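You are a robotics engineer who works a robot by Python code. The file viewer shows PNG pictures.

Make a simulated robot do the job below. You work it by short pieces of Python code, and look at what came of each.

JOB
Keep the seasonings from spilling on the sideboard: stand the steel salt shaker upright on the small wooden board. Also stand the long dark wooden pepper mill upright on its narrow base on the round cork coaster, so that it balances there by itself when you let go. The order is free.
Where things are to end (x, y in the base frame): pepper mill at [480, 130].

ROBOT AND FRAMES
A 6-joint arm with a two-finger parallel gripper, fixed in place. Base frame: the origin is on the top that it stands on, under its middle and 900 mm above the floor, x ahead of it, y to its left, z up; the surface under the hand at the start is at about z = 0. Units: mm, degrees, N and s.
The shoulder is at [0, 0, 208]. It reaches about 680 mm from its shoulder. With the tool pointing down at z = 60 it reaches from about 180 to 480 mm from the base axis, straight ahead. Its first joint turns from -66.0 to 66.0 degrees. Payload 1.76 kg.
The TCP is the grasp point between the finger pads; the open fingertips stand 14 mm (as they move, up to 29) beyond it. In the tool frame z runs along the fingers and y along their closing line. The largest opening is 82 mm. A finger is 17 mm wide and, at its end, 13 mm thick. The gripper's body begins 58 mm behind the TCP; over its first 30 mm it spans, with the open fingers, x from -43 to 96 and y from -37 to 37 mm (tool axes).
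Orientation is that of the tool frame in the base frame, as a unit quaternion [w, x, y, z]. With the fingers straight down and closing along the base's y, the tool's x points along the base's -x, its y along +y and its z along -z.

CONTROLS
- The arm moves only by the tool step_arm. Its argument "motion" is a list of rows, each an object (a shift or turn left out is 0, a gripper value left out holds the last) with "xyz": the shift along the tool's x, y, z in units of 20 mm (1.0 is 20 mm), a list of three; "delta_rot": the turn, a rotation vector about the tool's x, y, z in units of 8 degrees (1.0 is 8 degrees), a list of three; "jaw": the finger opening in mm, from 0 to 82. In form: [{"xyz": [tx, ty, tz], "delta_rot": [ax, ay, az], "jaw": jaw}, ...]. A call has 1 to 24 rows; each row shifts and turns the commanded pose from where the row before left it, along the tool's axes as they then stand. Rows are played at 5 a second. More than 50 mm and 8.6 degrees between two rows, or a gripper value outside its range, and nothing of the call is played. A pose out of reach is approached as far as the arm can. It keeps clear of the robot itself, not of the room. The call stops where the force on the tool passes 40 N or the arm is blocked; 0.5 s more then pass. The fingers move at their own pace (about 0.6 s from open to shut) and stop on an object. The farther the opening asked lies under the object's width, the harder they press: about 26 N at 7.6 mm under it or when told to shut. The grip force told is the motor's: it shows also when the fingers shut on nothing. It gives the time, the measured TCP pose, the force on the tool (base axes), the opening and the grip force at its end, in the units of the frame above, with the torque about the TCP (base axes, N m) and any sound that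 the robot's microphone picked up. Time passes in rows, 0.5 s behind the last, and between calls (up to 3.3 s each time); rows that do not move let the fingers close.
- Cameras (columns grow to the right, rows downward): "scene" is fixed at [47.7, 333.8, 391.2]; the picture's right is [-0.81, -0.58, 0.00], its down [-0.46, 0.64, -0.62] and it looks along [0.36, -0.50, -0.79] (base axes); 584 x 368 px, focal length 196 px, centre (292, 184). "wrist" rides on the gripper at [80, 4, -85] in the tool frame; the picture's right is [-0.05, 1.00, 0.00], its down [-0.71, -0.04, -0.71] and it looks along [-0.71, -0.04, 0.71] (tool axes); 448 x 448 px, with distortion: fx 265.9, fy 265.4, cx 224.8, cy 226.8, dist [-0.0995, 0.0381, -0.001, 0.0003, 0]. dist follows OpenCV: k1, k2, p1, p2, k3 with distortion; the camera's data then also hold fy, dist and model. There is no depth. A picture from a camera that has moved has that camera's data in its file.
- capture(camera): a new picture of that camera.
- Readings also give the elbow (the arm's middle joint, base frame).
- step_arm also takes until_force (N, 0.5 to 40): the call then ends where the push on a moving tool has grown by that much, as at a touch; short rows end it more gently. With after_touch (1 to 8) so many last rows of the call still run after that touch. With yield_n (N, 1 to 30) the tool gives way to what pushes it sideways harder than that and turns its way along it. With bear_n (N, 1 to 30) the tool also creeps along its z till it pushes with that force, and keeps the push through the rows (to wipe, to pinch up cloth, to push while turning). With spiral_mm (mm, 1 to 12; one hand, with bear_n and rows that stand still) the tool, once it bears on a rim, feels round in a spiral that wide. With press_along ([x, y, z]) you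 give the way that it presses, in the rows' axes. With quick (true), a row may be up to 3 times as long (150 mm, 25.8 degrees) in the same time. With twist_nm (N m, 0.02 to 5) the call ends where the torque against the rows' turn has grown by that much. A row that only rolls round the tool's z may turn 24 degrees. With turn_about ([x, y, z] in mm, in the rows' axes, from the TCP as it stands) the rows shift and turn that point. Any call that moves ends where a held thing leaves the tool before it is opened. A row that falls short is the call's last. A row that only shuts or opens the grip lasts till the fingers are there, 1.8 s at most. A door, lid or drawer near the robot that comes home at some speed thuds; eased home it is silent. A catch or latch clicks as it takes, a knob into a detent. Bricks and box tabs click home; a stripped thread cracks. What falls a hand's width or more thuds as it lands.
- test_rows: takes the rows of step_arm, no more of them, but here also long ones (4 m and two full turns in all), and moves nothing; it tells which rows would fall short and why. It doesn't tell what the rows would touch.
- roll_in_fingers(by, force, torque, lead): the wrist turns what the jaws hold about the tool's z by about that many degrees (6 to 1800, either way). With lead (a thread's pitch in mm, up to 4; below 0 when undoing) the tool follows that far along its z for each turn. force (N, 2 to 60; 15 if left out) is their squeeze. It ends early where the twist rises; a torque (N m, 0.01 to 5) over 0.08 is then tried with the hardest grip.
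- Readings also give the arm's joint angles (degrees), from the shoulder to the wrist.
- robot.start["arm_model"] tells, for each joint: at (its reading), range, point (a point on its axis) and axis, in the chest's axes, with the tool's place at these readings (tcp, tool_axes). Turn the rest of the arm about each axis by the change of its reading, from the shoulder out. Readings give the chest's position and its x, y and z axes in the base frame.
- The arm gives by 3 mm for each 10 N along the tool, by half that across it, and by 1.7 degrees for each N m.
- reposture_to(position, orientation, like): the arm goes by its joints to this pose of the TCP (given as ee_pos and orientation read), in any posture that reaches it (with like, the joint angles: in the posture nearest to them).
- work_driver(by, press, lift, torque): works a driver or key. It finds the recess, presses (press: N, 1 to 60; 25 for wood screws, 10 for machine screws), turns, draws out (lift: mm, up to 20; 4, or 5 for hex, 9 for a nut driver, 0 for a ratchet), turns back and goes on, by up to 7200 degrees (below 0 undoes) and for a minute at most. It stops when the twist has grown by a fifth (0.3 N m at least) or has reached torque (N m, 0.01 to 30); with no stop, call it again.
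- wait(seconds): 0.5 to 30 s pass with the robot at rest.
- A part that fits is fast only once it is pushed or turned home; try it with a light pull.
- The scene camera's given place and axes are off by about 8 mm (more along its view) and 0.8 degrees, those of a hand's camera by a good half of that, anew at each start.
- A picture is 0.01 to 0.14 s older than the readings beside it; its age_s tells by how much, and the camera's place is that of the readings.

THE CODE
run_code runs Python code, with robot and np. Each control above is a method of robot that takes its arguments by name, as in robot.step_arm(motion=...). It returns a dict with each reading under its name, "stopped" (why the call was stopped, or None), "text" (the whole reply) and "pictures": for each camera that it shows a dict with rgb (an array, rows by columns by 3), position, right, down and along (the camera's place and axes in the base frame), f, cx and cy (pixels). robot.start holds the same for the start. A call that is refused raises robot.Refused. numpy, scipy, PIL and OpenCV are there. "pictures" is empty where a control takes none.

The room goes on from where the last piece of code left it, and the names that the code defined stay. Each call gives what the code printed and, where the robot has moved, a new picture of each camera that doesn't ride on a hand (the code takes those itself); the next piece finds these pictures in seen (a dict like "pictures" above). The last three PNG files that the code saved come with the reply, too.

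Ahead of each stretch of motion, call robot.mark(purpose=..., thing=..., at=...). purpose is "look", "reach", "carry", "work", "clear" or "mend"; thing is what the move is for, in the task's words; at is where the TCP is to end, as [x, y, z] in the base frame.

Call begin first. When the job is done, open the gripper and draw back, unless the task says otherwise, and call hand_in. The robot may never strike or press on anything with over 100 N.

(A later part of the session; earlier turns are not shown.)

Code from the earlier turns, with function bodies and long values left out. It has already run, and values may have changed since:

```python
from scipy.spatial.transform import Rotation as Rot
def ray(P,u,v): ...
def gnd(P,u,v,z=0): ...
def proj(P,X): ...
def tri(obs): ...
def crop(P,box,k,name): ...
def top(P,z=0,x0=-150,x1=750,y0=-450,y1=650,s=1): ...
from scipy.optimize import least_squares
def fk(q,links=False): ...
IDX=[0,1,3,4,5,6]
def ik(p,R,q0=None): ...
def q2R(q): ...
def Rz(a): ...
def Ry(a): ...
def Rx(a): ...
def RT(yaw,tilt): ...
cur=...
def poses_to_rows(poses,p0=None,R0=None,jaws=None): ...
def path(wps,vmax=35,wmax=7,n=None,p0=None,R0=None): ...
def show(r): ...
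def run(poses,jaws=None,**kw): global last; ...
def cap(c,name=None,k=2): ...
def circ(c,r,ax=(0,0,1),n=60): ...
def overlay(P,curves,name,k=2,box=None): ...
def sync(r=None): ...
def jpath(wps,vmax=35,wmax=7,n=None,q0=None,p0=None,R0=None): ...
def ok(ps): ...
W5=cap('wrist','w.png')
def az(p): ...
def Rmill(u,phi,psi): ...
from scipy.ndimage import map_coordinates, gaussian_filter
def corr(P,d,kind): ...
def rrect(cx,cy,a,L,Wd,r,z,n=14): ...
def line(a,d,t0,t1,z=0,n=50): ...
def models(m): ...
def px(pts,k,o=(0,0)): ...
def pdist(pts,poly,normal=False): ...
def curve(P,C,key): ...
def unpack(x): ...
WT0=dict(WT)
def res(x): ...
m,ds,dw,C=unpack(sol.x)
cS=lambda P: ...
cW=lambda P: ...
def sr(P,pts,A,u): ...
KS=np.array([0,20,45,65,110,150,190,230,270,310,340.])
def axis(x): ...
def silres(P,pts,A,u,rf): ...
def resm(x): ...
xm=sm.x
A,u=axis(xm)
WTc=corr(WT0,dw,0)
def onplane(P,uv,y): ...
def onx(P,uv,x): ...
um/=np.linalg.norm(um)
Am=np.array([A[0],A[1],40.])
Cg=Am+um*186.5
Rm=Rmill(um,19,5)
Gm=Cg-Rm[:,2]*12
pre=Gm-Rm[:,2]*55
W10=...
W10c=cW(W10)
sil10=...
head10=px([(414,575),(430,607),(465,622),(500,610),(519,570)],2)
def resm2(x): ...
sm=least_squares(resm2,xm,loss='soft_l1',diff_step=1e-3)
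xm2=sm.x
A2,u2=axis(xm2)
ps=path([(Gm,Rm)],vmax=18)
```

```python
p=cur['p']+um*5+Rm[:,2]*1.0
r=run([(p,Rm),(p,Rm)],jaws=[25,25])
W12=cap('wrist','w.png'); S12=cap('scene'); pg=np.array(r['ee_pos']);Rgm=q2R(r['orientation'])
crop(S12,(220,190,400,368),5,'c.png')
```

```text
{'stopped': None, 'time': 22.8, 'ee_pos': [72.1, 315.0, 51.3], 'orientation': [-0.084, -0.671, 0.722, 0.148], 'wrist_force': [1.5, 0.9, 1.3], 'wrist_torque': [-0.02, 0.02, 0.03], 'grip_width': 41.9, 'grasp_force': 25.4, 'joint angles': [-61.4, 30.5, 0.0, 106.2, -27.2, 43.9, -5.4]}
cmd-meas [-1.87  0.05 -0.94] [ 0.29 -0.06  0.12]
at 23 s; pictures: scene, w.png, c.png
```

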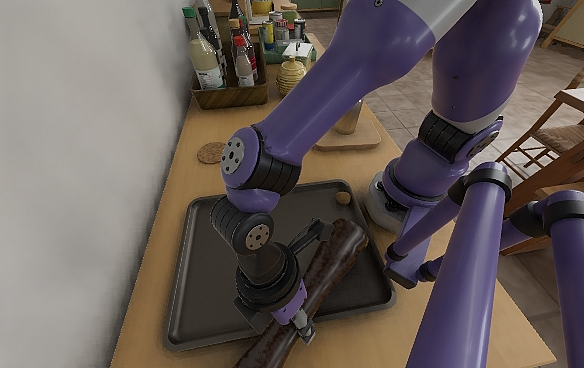

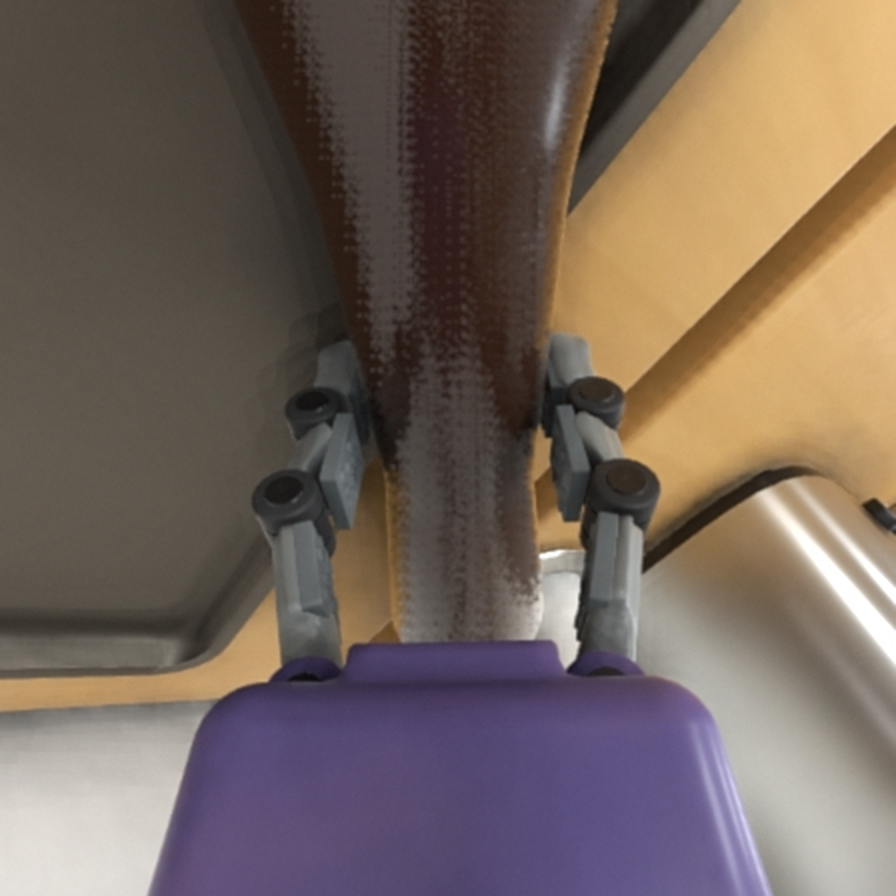

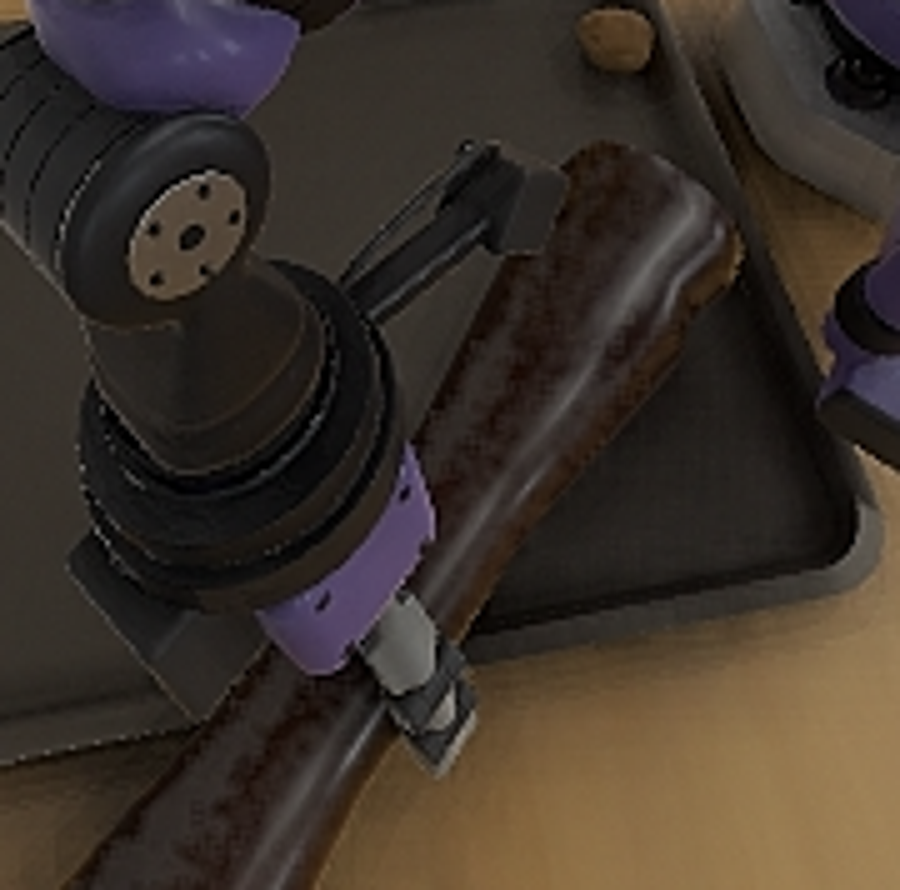

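```python
uT=Rgm.T@u2; baseT=Rgm.T@(A2+u2*12-pg); W12c=cW(W12)
print('axis in tool',uT*100,'base centre in tool',baseT)
p1=cur['p']+[16,-6,50]
ps=path([(cur['p']+[2,0,14],Rm),(p1,Rm)],vmax=16)
if ok(ps):
    robot.mark(purpose='carry',thing='pepper mill',at=[465,124,182])
    r=run(ps+[ps[-1],ps[-1]]);print(r['text'])
    W13=cap('wrist','w.png'); S13=cap('scene')
    p_,R_=np.array(r['ee_pos']),q2R(r['orientation'])
    rf2=lambda s:np.interp(s+12,KS,xm2[4:15])
    overlay(cS(S13),[circ(p_+R_@(baseT+uT*s),rf2(s),R_@uT) for s in (8,53,98,218,258)],'s.png',k=4,box=(150,150,400,368))
```

```text
axis in tool [-99.38  -0.46  11.1 ] base centre in tool [178.76   1.71  -5.52]
6 every row is in reach
{'stopped': None, 'time': 24.6, 'ee_pos': [86.0, 310.9, 102.0], 'orientation': [-0.085, -0.671, 0.722, 0.148], 'wrist_force': [0.2, -0.2, -6.9], 'wrist_torque': [0.0, -0.01, -0.01], 'grip_width': 41.9, 'grasp_force': 25.6, 'joint angles': [-57.8, 24.1, 0.0, 102.5, -33.4, 53.9, -0.8]}
cmd-meas [ 0.23 -1.85 -1.64] [ 0.37 -0.14  0.1 ]
time: 24.6
ee_pos: [86.0, 310.9, 102.0]
orientation: [-0.085, -0.671, 0.722, 0.148]
wrist_force: [0.2, -0.2, -6.9]
mean force: [-0.05, -0.06, -6.14]
wrist_torque: [0.0, -0.01, -0.01]
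grip_width: 41.9
grasp_force: 25.6
joint angles: [-57.8, 24.1, 0.0, 102.5, -33.4, 53.9, -0.8]
elbow: [61.7, 97.8, 409.3]
joints allow a turn about the tool's z of: [170.0, -170.0]
chest position: [0.7, -0.7, 208.4]
chest axes: [[1.0, 0.0, 0.0], [0.0, 1.0, -0.0001], [0.0, 0.0001, 1.0]]
at 25 s; pictures: scene, w.png, s.png
```

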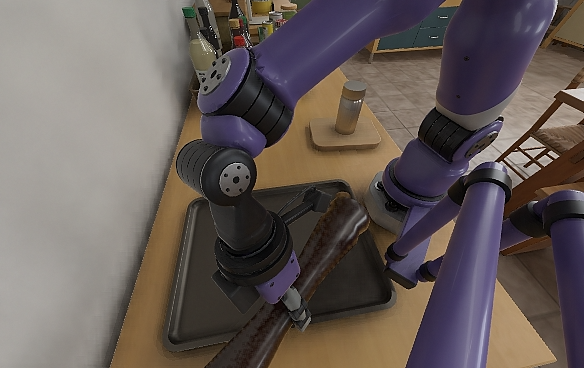

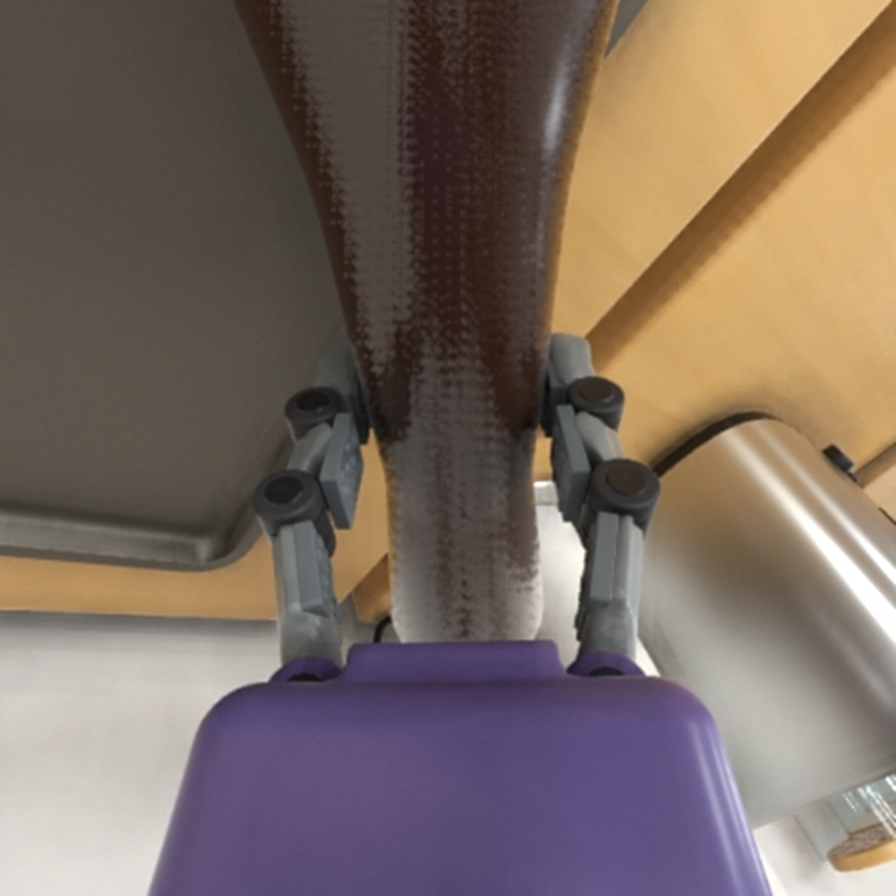

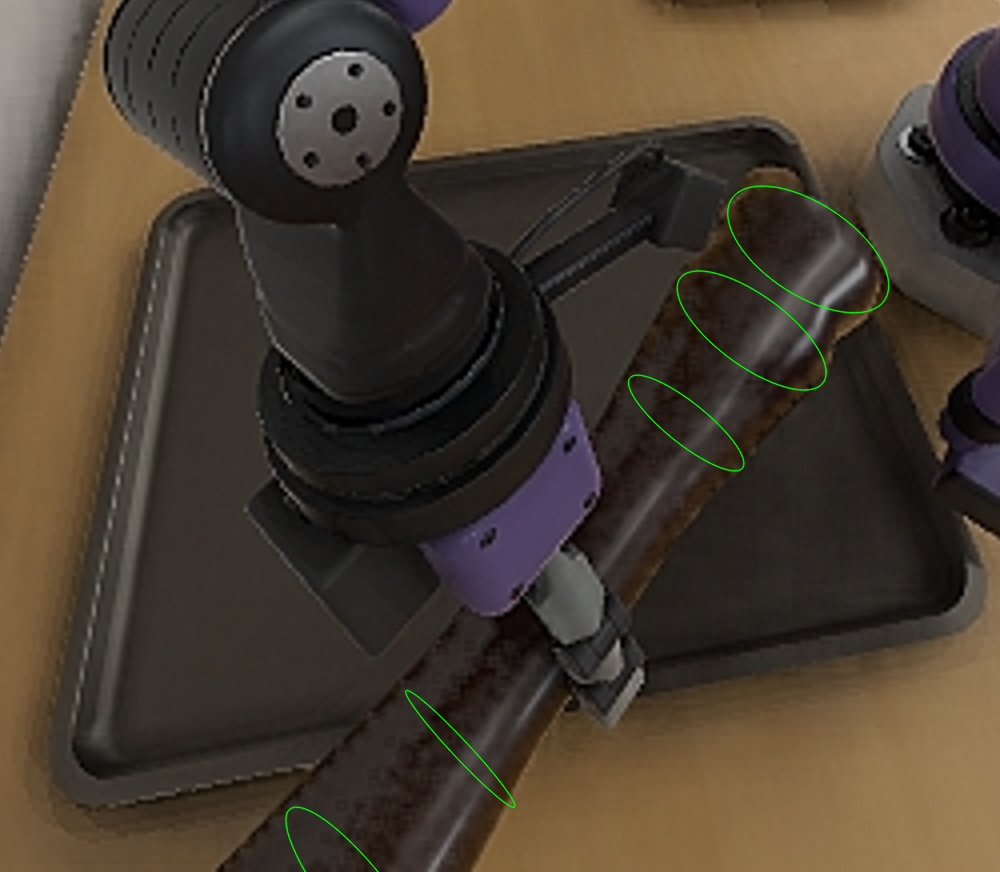

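```python
CO=np.array([477.,127.5,4.])
def upright(yaw):
    R=RT(yaw,96.4);v=R@uT;a=np.cross(v,[0,0,1.]);return Rot.from_rotvec(a/np.linalg.norm(a)*np.arcsin(np.linalg.norm(a))).as_matrix()@R
Rf=upright(15.0);Pf=CO-Rf@baseT;print(Pf,Rf)
wps=[([172,277,150],RT(62,28)@Rx(-5)),([272,222,195],RT(39,60)),([380,165,210],RT(23.5,86)),(Pf+[0,0,20],Rf)]
ps=jpath(wps,vmax=30,wmax=6.2)
SS=np.arange(0,400,10.);RRm=np.where(SS>340,np.sqrt(np.clip(33**2-(SS-372)**2,100,None)),np.maximum(rf2(SS),np.where(SS<20,35,0)))
def seg(X,a,b):
    a,b=np.array(a,float),np.array(b,float);t=np.clip((X-a)@(b-a)/((b-a)@(b-a)),0,1);return np.linalg.norm(X-a-np.outer(t,b-a),axis=1)
for (p,R),q in zip(ps,jpath.Q):
    X=p+(baseT+np.outer(SS,uT))@R.T;v=R@uT
    low=(X[:,2]-RRm*np.sqrt(1-v[2]**2)).min()
    print(p.round(0),'elev %.0f'%np.degrees(np.arcsin(v[2])),'low %.0f'%low,'wall %.0f'%(536-X@[.717,.697,0]-RRm).min(),'cam %.0f'%(seg(X,[70,350,391],[-80,242,391])-RRm).min(),'base %.0f'%(np.linalg.norm(X[:,:2],axis=1)-RRm).min(),q[IDX].round(0))
ok(ps)
```

```text
[463.35 122.92 182.27] [[ 0.11 -0.26  0.96]
 [ 0.02  0.97  0.26]
 [-0.99 -0.    0.11]]
[ 91. 308. 105.] elev -0 low 56 wall 73 cam 275 base 113 [-57.  22. 104. -32.  53.  -1.]
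[100. 305. 114.] elev 2 low 58 wall 60 cam 264 base 113 [-57.  18. 107. -29.  50.  -2.]
[112. 301. 124.] elev 6 low 57 wall 45 cam 252 base 113 [-56.  13. 111. -25.  47.  -3.]
[125. 296. 132.] elev 9 low 55 wall 31 cam 242 base 115 [-54.   9. 115. -21.  43.  -4.]
[139. 291. 139.] elev 13 low 51 wall 20 cam 234 base 119 [-53.   5. 118. -18.  39.  -4.]
[153. 285. 145.] elev 17 low 46 wall 10 cam 231 base 124 [-52.   2. 122. -15.  35.  -5.]
[169. 279. 149.] elev 21 low 39 wall 2 cam 230 base 130 [-51.  -1. 125. -12.  30.  -5.]
[184. 271. 151.] elev 25 low 32 wall -3 cam 234 base 137 [-49.  -4. 128. -10.  25.  -4.]
[199. 262. 154.] elev 29 low 25 wall -5 cam 240 base 144 [-48.  -5. 132.  -7.  19.  -4.]
[213. 252. 156.] elev 33 low 19 wall -5 cam 247 base 153 [-46.  -7. 135.  -5.  14.  -3.]
[227. 243. 161.] elev 37 low 14 wall -1 cam 253 base 164 [-45.  -9. 138.  -3.   8.  -2.]
[241. 234. 168.] elev 42 low 12 wall 5 cam 259 base 177 [-44. -10. 140.  -1.   2.  -1.]
[255. 227. 178.] elev 47 low 14 wall 12 cam 263 base 195 [-42. -11. 142.   0.  -4.   0.]
[269. 222. 192.] elev 52 low 20 wall 20 cam 265 base 217 [-40. -11. 143.   1. -10.   1.]
[284. 220. 207.] elev 58 low 30 wall 28 cam 268 base 242 [-38. -11. 143.   1. -16.   1.]
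[301. 215. 220.] elev 64 low 38 wall 37 cam 277 base 269 [-36.  -9. 142.   1. -24.   1.]
[321. 207. 227.] elev 69 low 42 wall 46 cam 292 base 297 [-33.  -5. 142.   1. -32.   1.]
[341. 196. 227.] elev 74 low 42 wall 54 cam 311 base 322 [-30.   0. 141.   1. -41.   1.]
[362. 181. 221.] elev 77 low 36 wall 63 cam 334 base 345 [-27.   7. 139.   1. -50.   1.]
[382. 163. 209.] elev 80 low 25 wall 70 cam 359 base 363 [-23.  13. 137.   1. -57.   0.]
[406. 149. 205.] elev 83 low 22 wall 73 cam 384 base 390 [-20.  20. 133.   0. -62.   0.]
[433. 137. 205.] elev 87 low 24 wall 73 cam 405 base 423 [-18.  26. 127.  -0. -65.  -0.]
[454. 128. 204.] elev 89 low 25 wall 73 cam 422 base 447 [-16.  30. 122.  -0. -67.  -1.]
code26:13: RuntimeWarning: invalid value encountered in sqrt
  low=(X[:,2]-RRm*np.sqrt(1-v[2]**2)).min()
code26:14: RuntimeWarning: invalid value encountered in arcsin
  print(p.round(0),'elev %.0f'%np.degrees(np.arcsin(v[2])),'low %.0f'%low,'wall %.0f'%(536-X@[.717,.697,0]-RRm).min(),'cam %.0f'%(seg(X,[70,350,391],[-80,242,391])-RRm).min(),'base %.0f'%(np.linalg.norm(X[:,:2],axis=1)-RRm).min(),q[IDX].round(0))
[463. 123. 202.] elev nan low nan wall 69 cam 431 base 458 [-15.  33. 119.  -1. -68.  -1.]
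24 every row is in reach
at 25 s; pictures: scene
```

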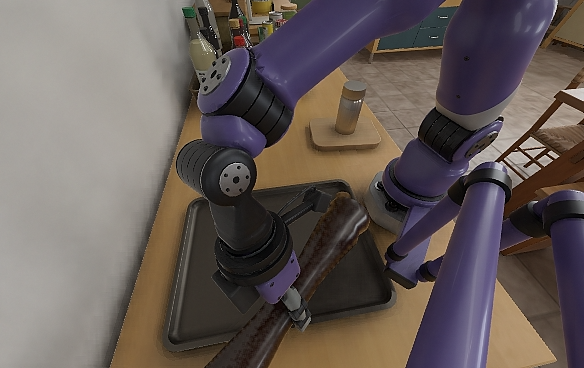

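```python
uT/=np.linalg.norm(uT)
qA=cur['q'].copy();qB,e=ik(Pf+[0,0,20],Rf,[-15,33,0,119,0,-68,0]);print(qB,e)
from scipy.special import comb
def bez(Pn,t): n=len(Pn)-1;return sum(comb(n,i)*np.outer(t**i*(1-t)**(n-i),Pn[i]) for i in range(n+1))
def clear(p,R):
    X=p+(baseT+np.outer(SS,uT))@R.T;v=R@uT;h=np.sqrt(max(0,1-v[2]**2))
    return np.array([(X[:,2]-RRm*h).min(),(536-X@[.717,.697,0]-RRm).min(),(seg(X,[70,350,391],[-80,242,391])-RRm).min(),(np.linalg.norm(X[:,:2],axis=1)-RRm).min(),(X[:,2]+RRm*h).max(),X[0]@[.711,-.703,0]+49.2-134])
tt=np.linspace(0,1,30)
def ctrl(x):
    Pn=np.zeros((6,7));Pn[0]=qA;Pn[-1]=qB;Pn[1:5][:,IDX]=x.reshape(4,6);return Pn
def cost(x):
    Q=bez(ctrl(x),tt);r=[];F=[fk(q) for q in Q]
    for q,(p,R) in zip(Q,F):
        c=clear(p,R);lo=np.interp(c[5],[45,110],[44,24])
        r+=[max(0,lo-c[0]),max(0,42-c[1]),max(0,150-c[2]),max(0,108-c[3]),max(0,c[4]-445)*.5,max(0,q[3]-143)*4]
    Pp=np.array([f[0] for f in F])
    return np.r_[r,np.diff(Q,axis=0).ravel()*.5,np.diff(Q,2,axis=0).ravel()*2,np.diff(Pp,axis=0).ravel()*.1,np.diff(Pp,2,axis=0).ravel()*.6]
xi=np.array([(qA+(qB-qA)*k/5)[IDX] for k in range(1,5)]);xi[:,1]-=[25,40,35,10];xi[:,2]+=[15,30,30,15]
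so=least_squares(cost,xi.ravel(),max_nfev=60)
QQ=bez(ctrl(so.x),np.linspace(0,1,25))
for q in QQ:
    p,R=fk(q);v=R@uT
    print(p.round(0),'elev %.0f yaw %.0f'%(np.degrees(np.arcsin(min(1,v[2]))),az(v)),clear(p,R).round(0),q[IDX].round(0))
```

```text
[-14.8   32.79   0.   118.91  -0.59 -68.07  -0.8 ] 3.0169993333774063e-13
[ 87. 309. 102.] elev -2 yaw 87 [  49.   79.  280.  114.  129. -125.] [-58.  24. 102. -33.  54.  -1.]
[ 97. 306. 115.] elev 3 yaw 85 [  56.   67.  261.  115.  146. -123.] [-55.  19. 107. -33.  50.  -3.]
[106. 304. 129.] elev 9 yaw 82 [  53.   58.  239.  118.  179. -121.] [-53.  13. 112. -32.  45.  -5.]
[116. 300. 143.] elev 15 yaw 81 [  50.   51.  217.  123.  212. -120.] [-50.   8. 116. -32.  40.  -8.]
[126. 297. 156.] elev 20 yaw 79 [  48.   46.  196.  130.  244. -118.] [-48.   3. 120. -31.  36. -10.]
[136. 293. 168.] elev 26 yaw 77 [  46.   44.  178.  139.  274. -116.] [-45.  -2. 124. -30.  30. -12.]
[147. 289. 180.] elev 31 yaw 76 [  45.   42.  164.  150.  302. -113.] [-43.  -6. 128. -29.  25. -14.]
[159. 285. 190.] elev 37 yaw 74 [  44.   42.  154.  162.  327. -109.] [-41.  -9. 131. -29.  20. -16.]
[172. 280. 199.] elev 41 yaw 72 [  44.   42.  150.  175.  349. -104.] [-39. -12. 134. -28.  15. -17.]
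[187. 275. 207.] elev 46 yaw 70 [ 44.  42. 151. 189. 368. -98.] [-37. -14. 137. -27.   9. -18.]
[202. 269. 214.] elev 50 yaw 68 [ 45.  42. 158. 203. 385. -90.] [-35. -15. 139. -26.   3. -19.]
[219. 262. 220.] elev 54 yaw 66 [ 47.  42. 169. 218. 399. -81.] [-33. -15. 141. -24.  -2. -19.]
[236. 255. 225.] elev 58 yaw 63 [ 48.  42. 184. 233. 411. -70.] [-31. -15. 142. -23.  -8. -19.]
[255. 247. 229.] elev 61 yaw 60 [ 49.  42. 203. 249. 420. -58.] [-30. -13. 142. -22. -13. -18.]
[274. 238. 232.] elev 64 yaw 56 [ 50.  42. 223. 265. 428. -44.] [-28. -11. 142. -20. -19. -18.]
[294. 228. 234.] elev 67 yaw 52 [ 50.  42. 246. 282. 433. -28.] [-27.  -9. 142. -18. -24. -17.]
[314. 218. 234.] elev 69 yaw 48 [ 50.  42. 269. 299. 437. -11.] [-25.  -5. 141. -17. -30. -15.]
[334. 207. 233.] elev 72 yaw 44 [ 48.  43. 293. 318. 438.   7.] [-24.  -2. 139. -15. -35. -14.]
[355. 196. 231.] elev 74 yaw 40 [ 46.  44. 317. 336. 438.  27.] [-23.   3. 137. -13. -40. -12.]
[375. 185. 228.] elev 76 yaw 36 [ 43.  46. 340. 356. 437.  48.] [-21.   7. 135. -11. -45. -10.]
[395. 173. 224.] elev 79 yaw 31 [ 39.  49. 362. 376. 434.  70.] [-20.  12. 132.  -9. -50.  -9.]
[414. 161. 219.] elev 81 yaw 28 [ 35.  53. 383. 396. 430.  93.] [-19.  17. 129.  -7. -54.  -7.]
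[432. 149. 213.] elev 84 yaw 24 [ 31.  58. 403. 417. 425. 116.] [-18.  22. 126.  -5. -59.  -5.]
[448. 136. 208.] elev 87 yaw 21 [ 27.  64. 418. 438. 420. 140.] [-16.  28. 123.  -3. -63.  -3.]
[463. 123. 202.] elev 90 yaw 111 [ 24.  69. 431. 458. 414. 165.] [-15.  33. 119.  -1. -68.  -1.]
at 25 s; pictures: none, as the robot has not moved
```

```python
def bezpath(t0,t1,n):
    v=np.minimum(1,np.minimum(np.arange(1,n+1),np.arange(n,0,-1))/2.6);t=np.cumsum(v)/v.sum()
    Q=bez(ctrl(so.x),t0+(t1-t0)*t);pf,Rf_=fk(bez(ctrl(so.x),np.array([t0]))[0]);dp=cur['p']-pf;dR=Rot.from_matrix(cur['R']@Rf_.T).as_rotvec()
    return [(fk(q)[0]+dp*max(0,1-x*2),Rot.from_rotvec(dR*max(0,1-x*2)).as_matrix()@fk(q)[1]) for q,x in zip(Q,t)]
ps=bezpath(0,.46,13)
if ok(ps):
    r=run(ps)
    W14=cap('wrist','w.png'); S14=cap('scene')
    def millc(r,ss=(8,53,98,138,218,258,298)):
        p_,R_=np.array(r['ee_pos']),q2R(r['orientation']);return [circ(p_+R_@(baseT+uT*s),rf2(s),R_@uT) for s in ss]
    overlay(cS(S14),millc(r),'s.png',k=3)
    r14=r
```

```text
13 every row is in reach
{'stopped': None, 'time': 27.8, 'ee_pos': [220.5, 261.2, 220.5], 'orientation': [0.44, -0.455, 0.733, 0.247], 'wrist_force': [0.1, 0.5, -7.3], 'wrist_torque': [-0.03, 0.04, 0.01], 'grip_width': 41.9, 'grasp_force': 25.8, 'joint angles': [-32.1, -15.1, 0.0, 140.4, -25.1, -2.3, -18.9]}
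cmd-meas [-1.08  0.92 -0.32] [-0.2  -0.19  0.28]
at 28 s; pictures: scene, w.png, s.png
```

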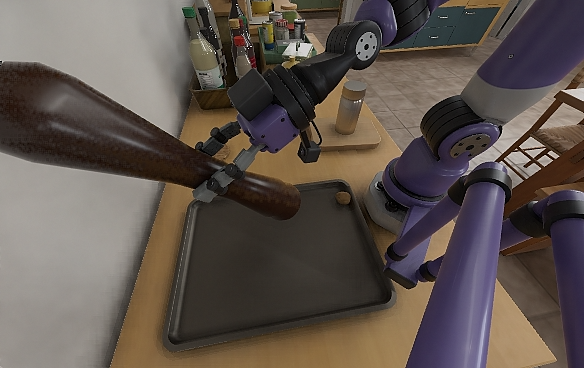

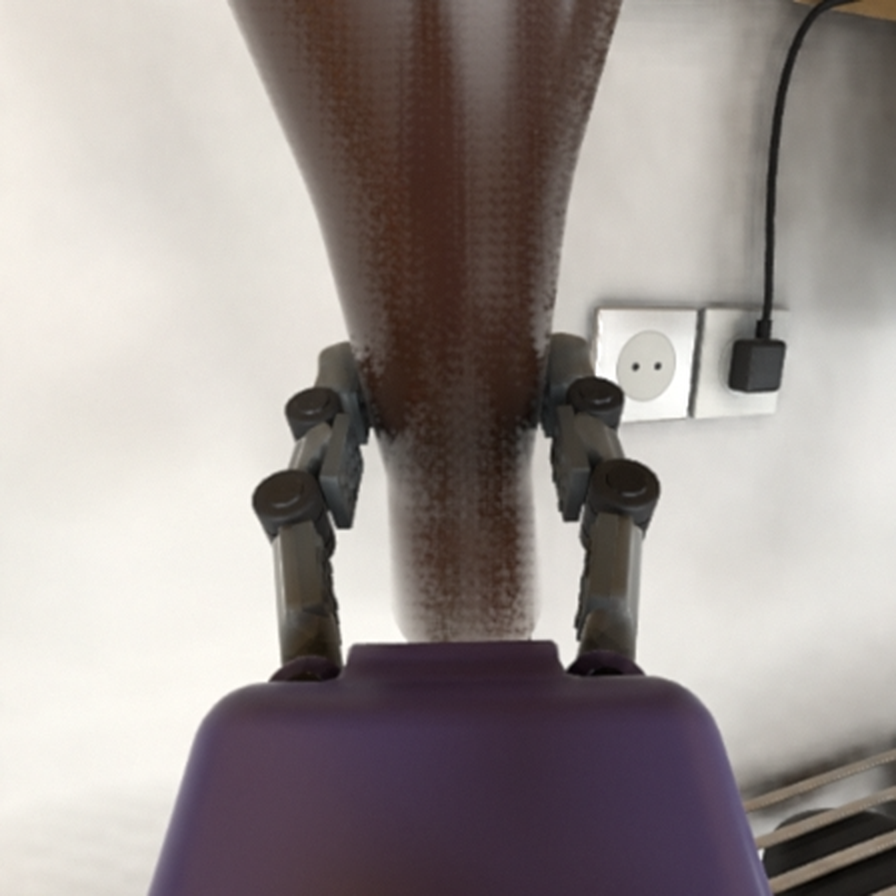

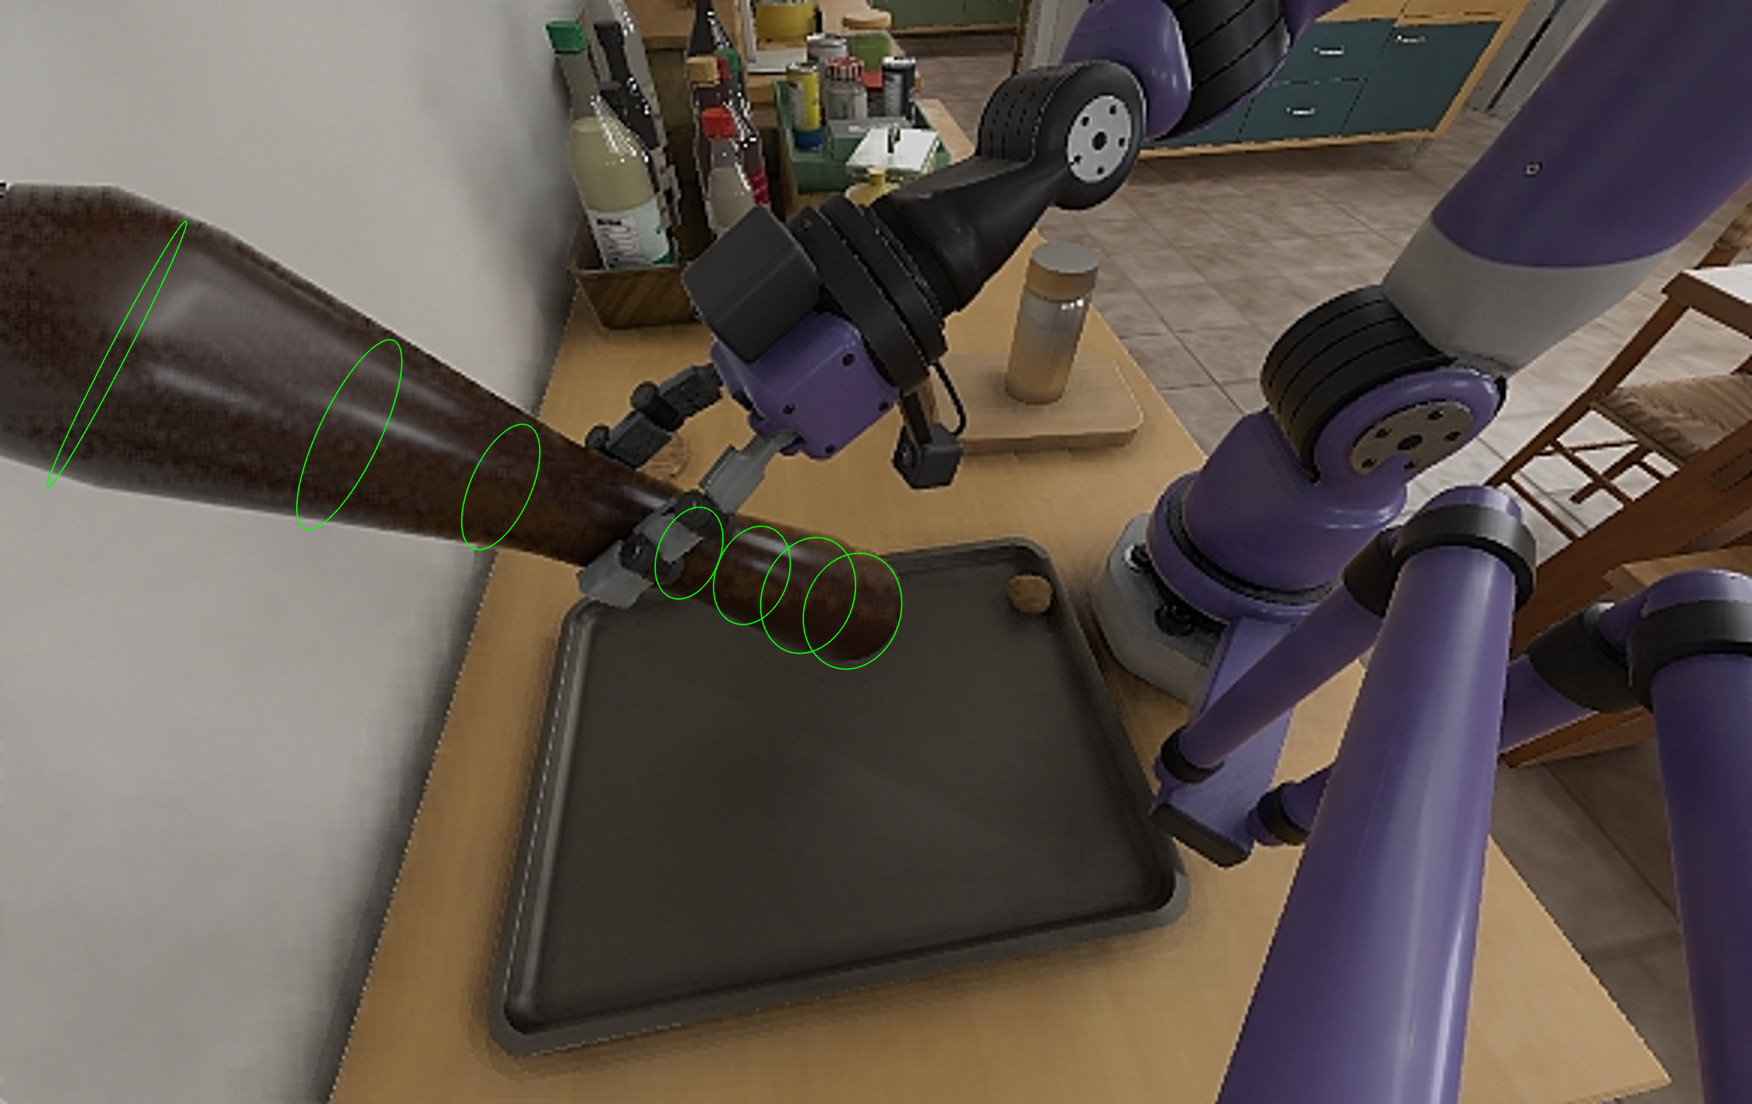

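```python
W14c=cW(W14)
for uv in [(2,445),(70,445),(2,300),(2,200),(380,400),(323,183)]:
    o,d=ray(W14c,*uv);n=np.array([.717,.697,0]);print(uv,(o+d*(540-o@n)/(d@n)).round(0))
ps=bezpath(.46,1,15)
if ok(ps):
    r=run(ps);r15=r
    W15=cap('wrist','w.png'); S15=cap('scene')
    overlay(cS(S15),millc(r,(0,8,53,98,138,218,258,298))+[circ([476.1,126.8,3.2],45)],'s.png',k=6,box=(90,0,290,190))
    crop(S15,(90,0,290,190),6,'c.png')
```

```text
(2, 445) [537. 222. 556.]
(70, 445) [486. 275. 590.]
(2, 300) [506. 254. 346.]
(2, 200) [490. 271. 233.]
(380, 400) [ 73. 700. 714.]
(323, 183) [222. 547. 231.]
15 every row is in reach
{'stopped': None, 'time': 31.3, 'ee_pos': [463.3, 122.5, 201.9], 'orientation': [0.739, -0.087, 0.661, 0.095], 'wrist_force': [-0.9, 0.6, -6.4], 'wrist_torque': [-0.01, 0.06, -0.02], 'grip_width': 41.9, 'grasp_force': 25.6, 'joint angles': [-14.7, 33.0, 0.0, 118.6, -0.4, -68.0, -0.6]}
cmd-meas [0.05 0.42 0.37] [-0.08 -0.04  0.2 ]
at 31 s; pictures: scene, w.png, s.png, c.png
```

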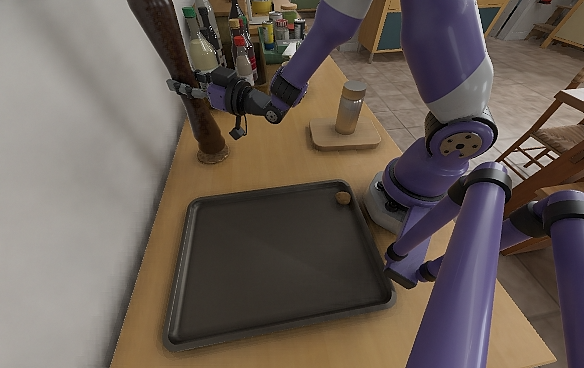

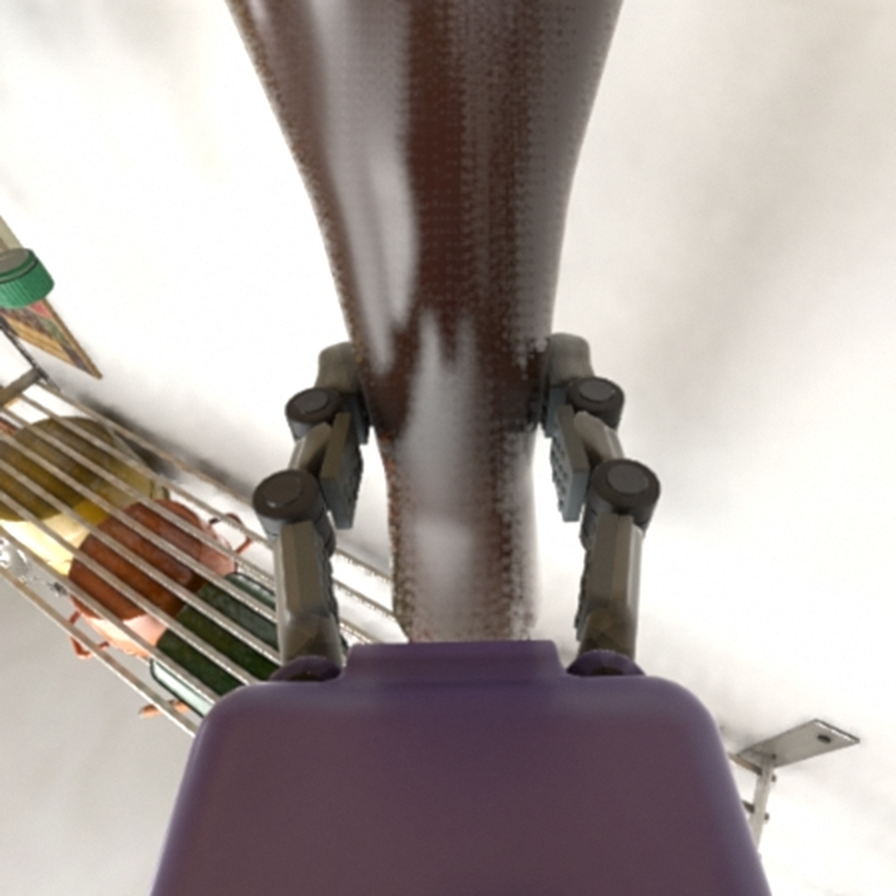

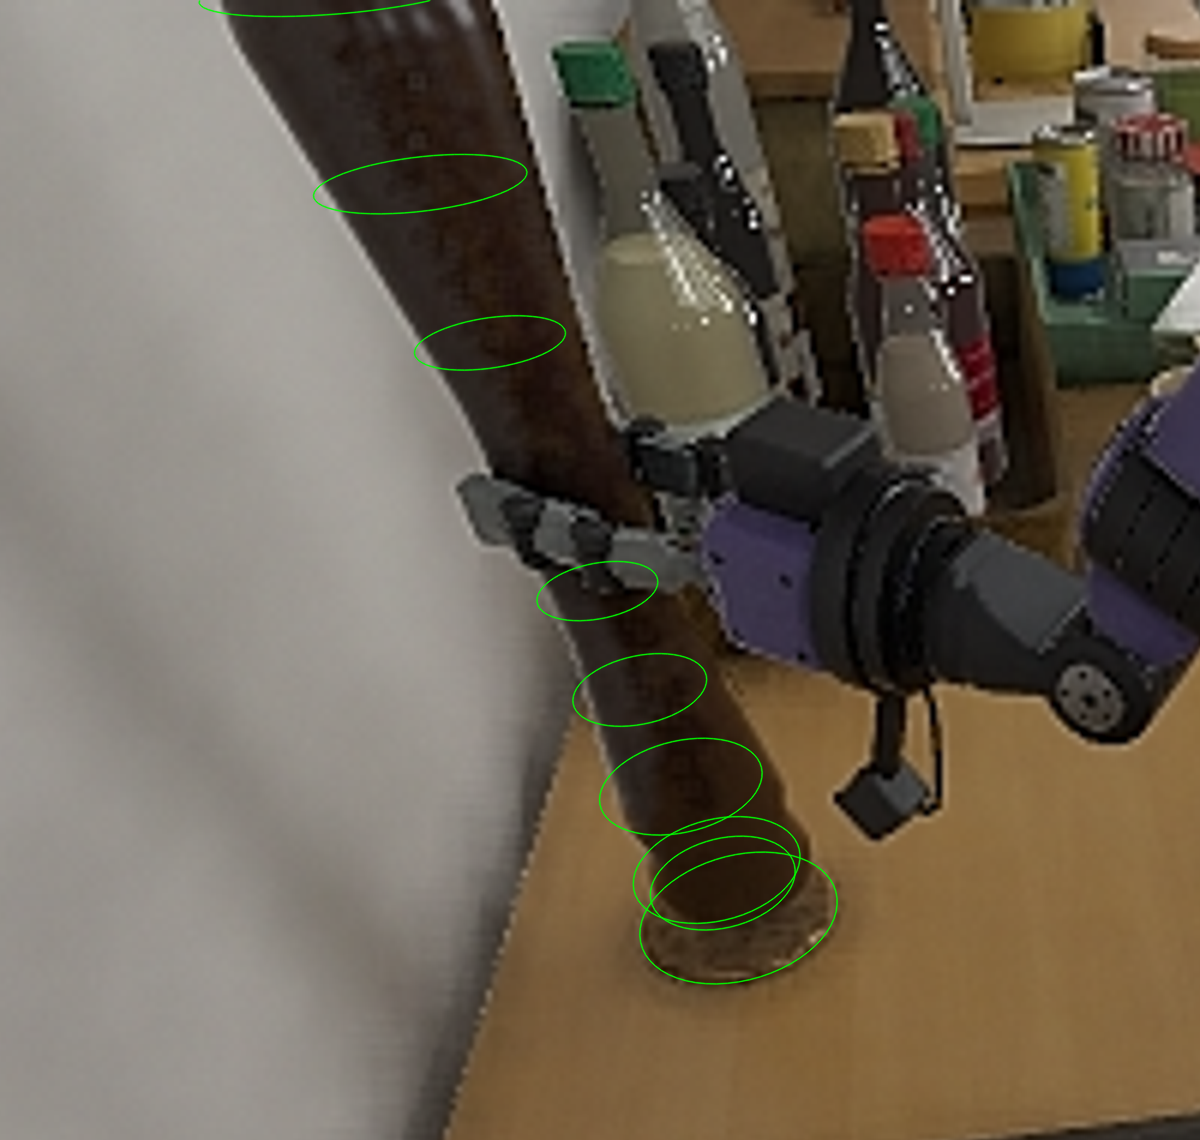

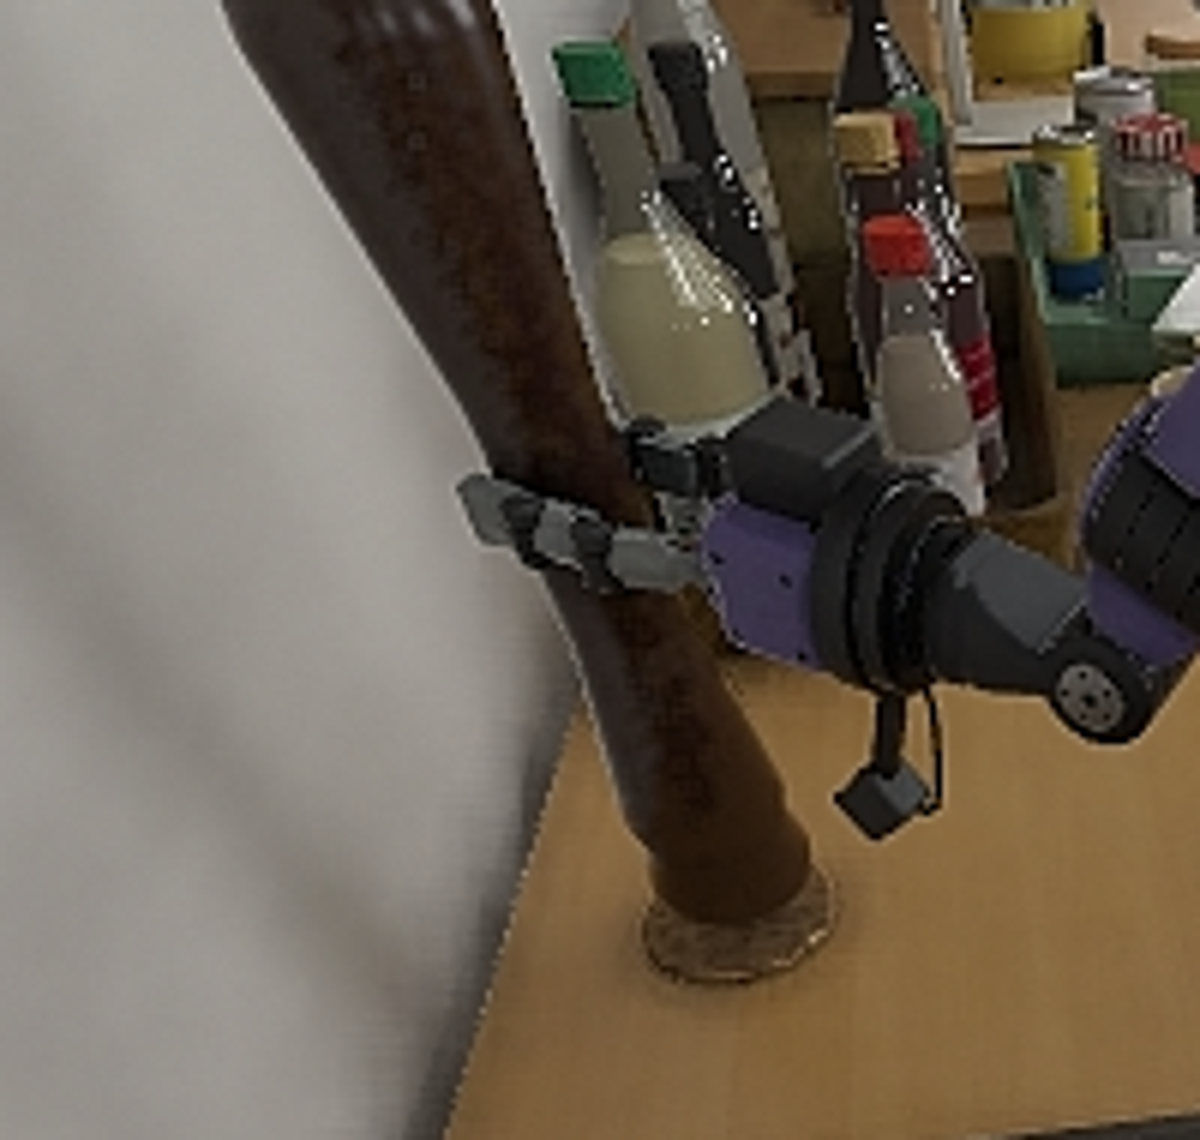

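```python
def refine(P,pts,nrm,w=2.):
    im=gaussian_filter(P['rgb'].astype(float),(.6,.6,0));t=np.linspace(-w,w,41);out=[];b=np.array(nrm,float);b/=np.linalg.norm(b);tg=np.array([-b[1],b[0]])
    for a in pts:
        g=0
        for o in(-1.5,0,1.5):
            f=lambda dt:np.stack([map_coordinates(im[...,c],(a+o*tg+np.outer(t+dt,b))[:,::-1].T,order=3,mode='nearest') for c in range(3)],1)
            g=g+f(.5)-f(-.5)
        i=np.linalg.norm(g,axis=1).argmax();out.append(a+b*t[i] if 0<i<40 else a)
    return np.array(out)
s15=np.vstack([refine(S15,px([(245,55),(290,130),(345,220),(410,330),(460,410),(555,595),(580,660),(605,745),(625,805)],6,(90,0)),(1,-.5)),refine(S15,px([(505,40),(530,130),(555,240),(582,340),(605,400),(725,685),(765,750),(805,840)],6,(90,0)),(1,-.35),1.2)])
s14=np.vstack([refine(S14,px([(210,232),(300,283),(400,341),(500,400),(570,440),(770,522),(820,534)],3),(-.5,1),1.5),refine(S14,px([(120,487),(220,506),(320,524),(440,543),(540,558),(720,612),(780,642)],3),(-.2,1),1.5)])
w15=np.vstack([refine(W15,px([(231,10),(268,90),(308,190),(340,290),(386,470),(393,590)],2),(1,-.3),3),refine(W15,px([(620,10),(595,90),(571,190),(556,290),(535,460),(540,580)],2),(1,.2),3)])
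def inTool(P,r):
    p_,R_=np.array(r['ee_pos']),q2R(r['orientation']);Q=dict(P);Q['position']=R_.T@(P['position']-p_)
    for k in('right','down','along'):Q[k]=R_.T@P[k]
    return Q
V=[(inTool(cS(S15),r15),s15,1.2),(inTool(cS(S14),r14),s14,1.),(WTc,w15,.5)]
TT=np.linspace(60,720,1321)
def hand(x):
    b=np.array([baseT[0],x[0],x[1]]);v=np.array([-1,x[2],x[3]]);return b,v/np.linalg.norm(v)
def resh(x,use):
    b,v=hand(x);rf=lambda s:np.where(s<0,0,rf2(s))+x[4]
    return np.concatenate([silres(P,p,b,v,rf)/sg for i,(P,p,sg) in enumerate(V) if i in use]+[[x[4]/.5]])
xh=np.array([baseT[1],baseT[2],uT[1],uT[2],0])
R15=q2R(r15['orientation']);p15=np.array(r15['ee_pos'])
for use in ((0,1),(0,2),(1,2),(0,1,2)):
    sh=least_squares(resh,xh,args=(use,),loss='soft_l1',diff_step=None,x_scale=[1,1,.01,.01,1])
    b,v=hand(sh.x);print(use,sh.x*[1,1,57.3,57.3,1],'lean deg',(R15@v)[:2]*57.3,'base',p15+R15@b,np.abs(sh.fun).mean().round(2))
print(np.abs(W15['rgb'].astype(int)-W14['rgb']).mean())
```

```text
(0, 1) [-12.    -0.     1.41   5.56   0.11] lean deg [-1.19  1.31] base [485.63 115.44  24.28] 0.76
(0, 2) [  0.66 -15.1   -0.21   7.43  -1.06] lean deg [1.01 0.22] base [467.89 123.84  22.57] 0.67
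(1, 2) [ 0.83 -9.83 -0.32  7.06 -0.22] lean deg [0.68 0.03] base [472.91 125.34  23.15] 0.84
(0, 1, 2) [  0.77 -13.36  -0.32   7.65  -0.65] lean deg [1.24 0.17] base [469.53 124.38  22.76] 1.16
43.552511825042515
at 31 s; pictures: none, as the robot has not moved
```

```python
bH,vH=hand([0.8,-12.3,-0.3/57.3,7.3/57.3])
v=cur['R']@vH;a=np.cross(v,[0,0,1.]);Rf2=Rot.from_rotvec(a).as_matrix()@cur['R']
Pf2=np.array([477.3,127.7,4.])-Rf2@bH;print(Pf2,np.degrees(a),cur['p'])
ps=path([(Pf2+[0,0,9],Rf2)],n=3)+[(Pf2+[0,0,d],Rf2) for d in (6.5,4.5,3,1.5,0,-1.5,-3,-4.5,-6,-7.5)]
if ok(ps):
    robot.mark(purpose='carry',thing='pepper mill',at=Pf2.round(0).tolist())
    r=run(ps,until_force=6);r16=r
    W16=cap('wrist','w.png'); S16=cap('scene')
    overlay(cS(S16),[circ([477.3,127.7,4+s],rf2(s)) for s in (8,53,98,138,218,258,298)]+[circ([476.1,126.8,3.2],45)],'s.png',k=6,box=(90,0,290,190))
```

```text
[467.23 125.14 182.88] [ 0.2  -0.86  0.  ] [463.35 122.92 202.27]
13 every row is in reach
{'stopped': "stopped in row 13: the force on the tool changed by as much as was asked; the commanded pose now lies on the row's line, as far along as the tool got", 'time': 34.5, 'ee_pos': [469.1, 125.7, 178.6], 'orientation': [0.744, -0.085, 0.656, 0.096], 'wrist_force': [0.1, 1.1, -2.9], 'wrist_torque': [0.12, 0.05, 0.0], 'grip_width': 41.9, 'grasp_force': 25.7, 'joint angles': [-15.1, 39.4, 0.0, 115.9, 0.9, -72.4, 0.8]}
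cmd-meas [0. 0. 0.] [0. 0. 0.]
at 34 s; pictures: scene, w.png, s.png
```

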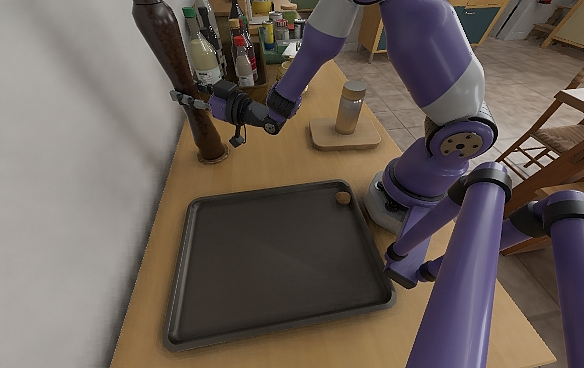

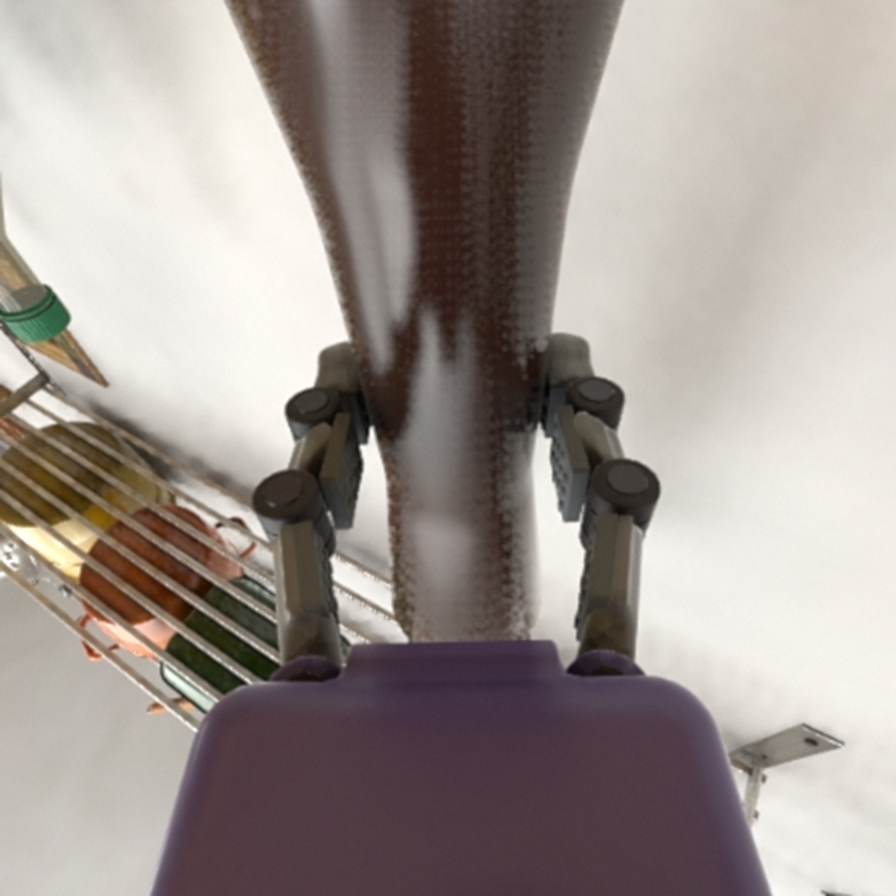

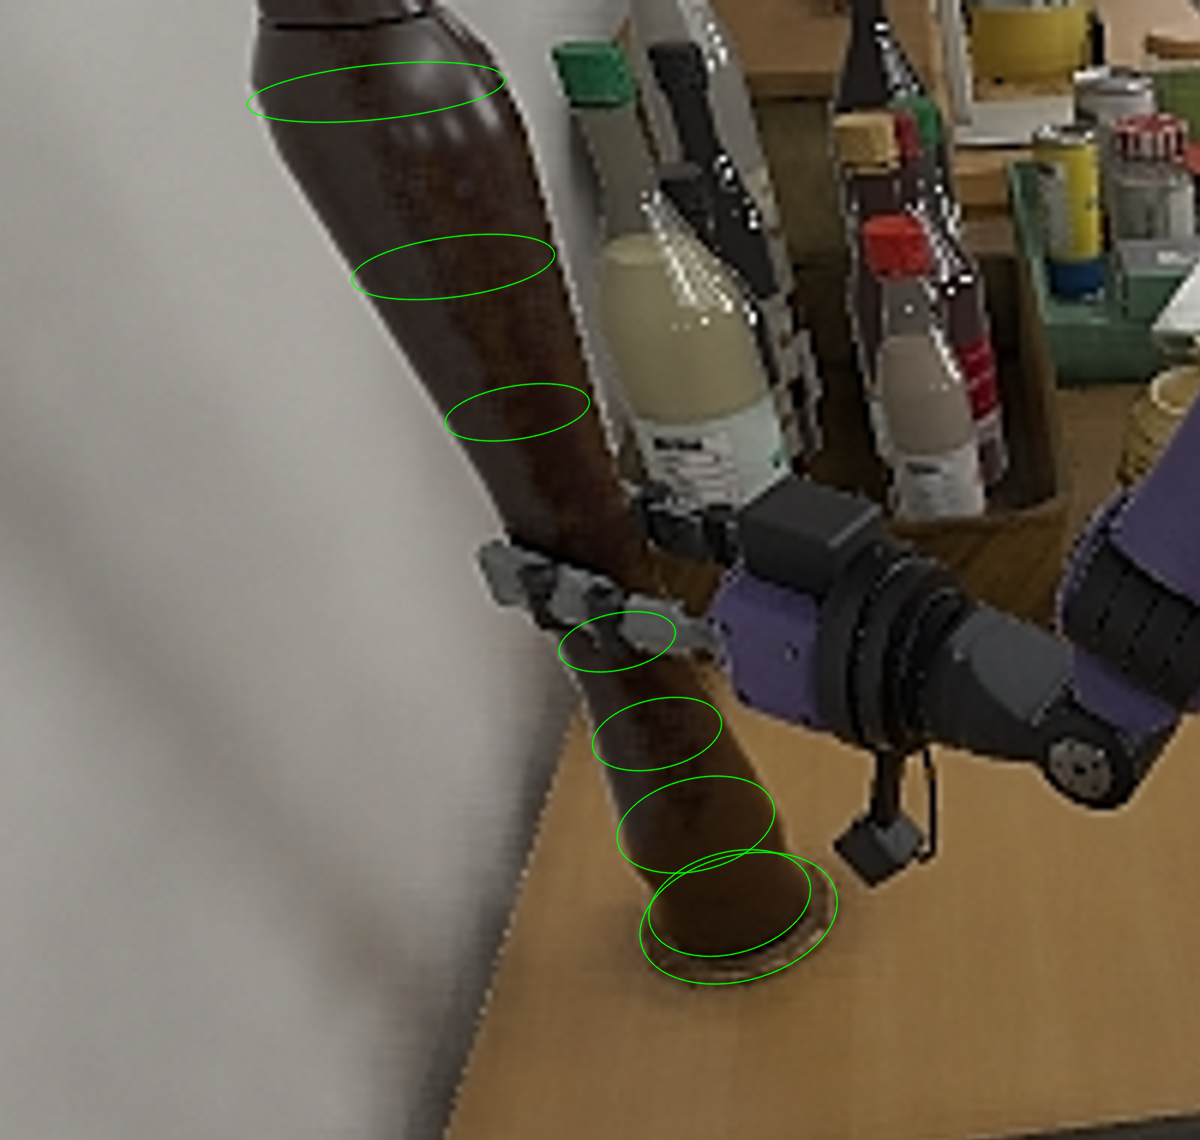

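```python
p=cur['p']-[0,0,.7];R=cur['R']
robot.mark(purpose='clear',thing='pepper mill',at=[372,99,190])
r=run([(p,R),(p,R)],jaws=[None,82])
W17=cap('wrist','w.png'); S17=cap('scene')
overlay(cS(S17),[circ([477.3,127.7,4+s],rf2(s)) for s in (8,53,98,138,218,258,298)]+[circ([476.1,126.8,3.2],45)],'s.png',k=6,box=(90,0,290,190))
```

```text
{'stopped': None, 'time': 35.5, 'ee_pos': [468.3, 124.7, 177.7], 'orientation': [0.744, -0.085, 0.656, 0.096], 'wrist_force': [0.0, 0.3, 0.4], 'wrist_torque': [0.01, -0.02, 0.01], 'grip_width': 81.6, 'grasp_force': 0.1, 'joint angles': [-15.5, 39.5, 0.0, 115.9, 2.2, -72.7, 2.0]}
cmd-meas [0.8 1.  0.2] [0. 0. 0.]
at 36 s; pictures: scene, w.png, s.png
```

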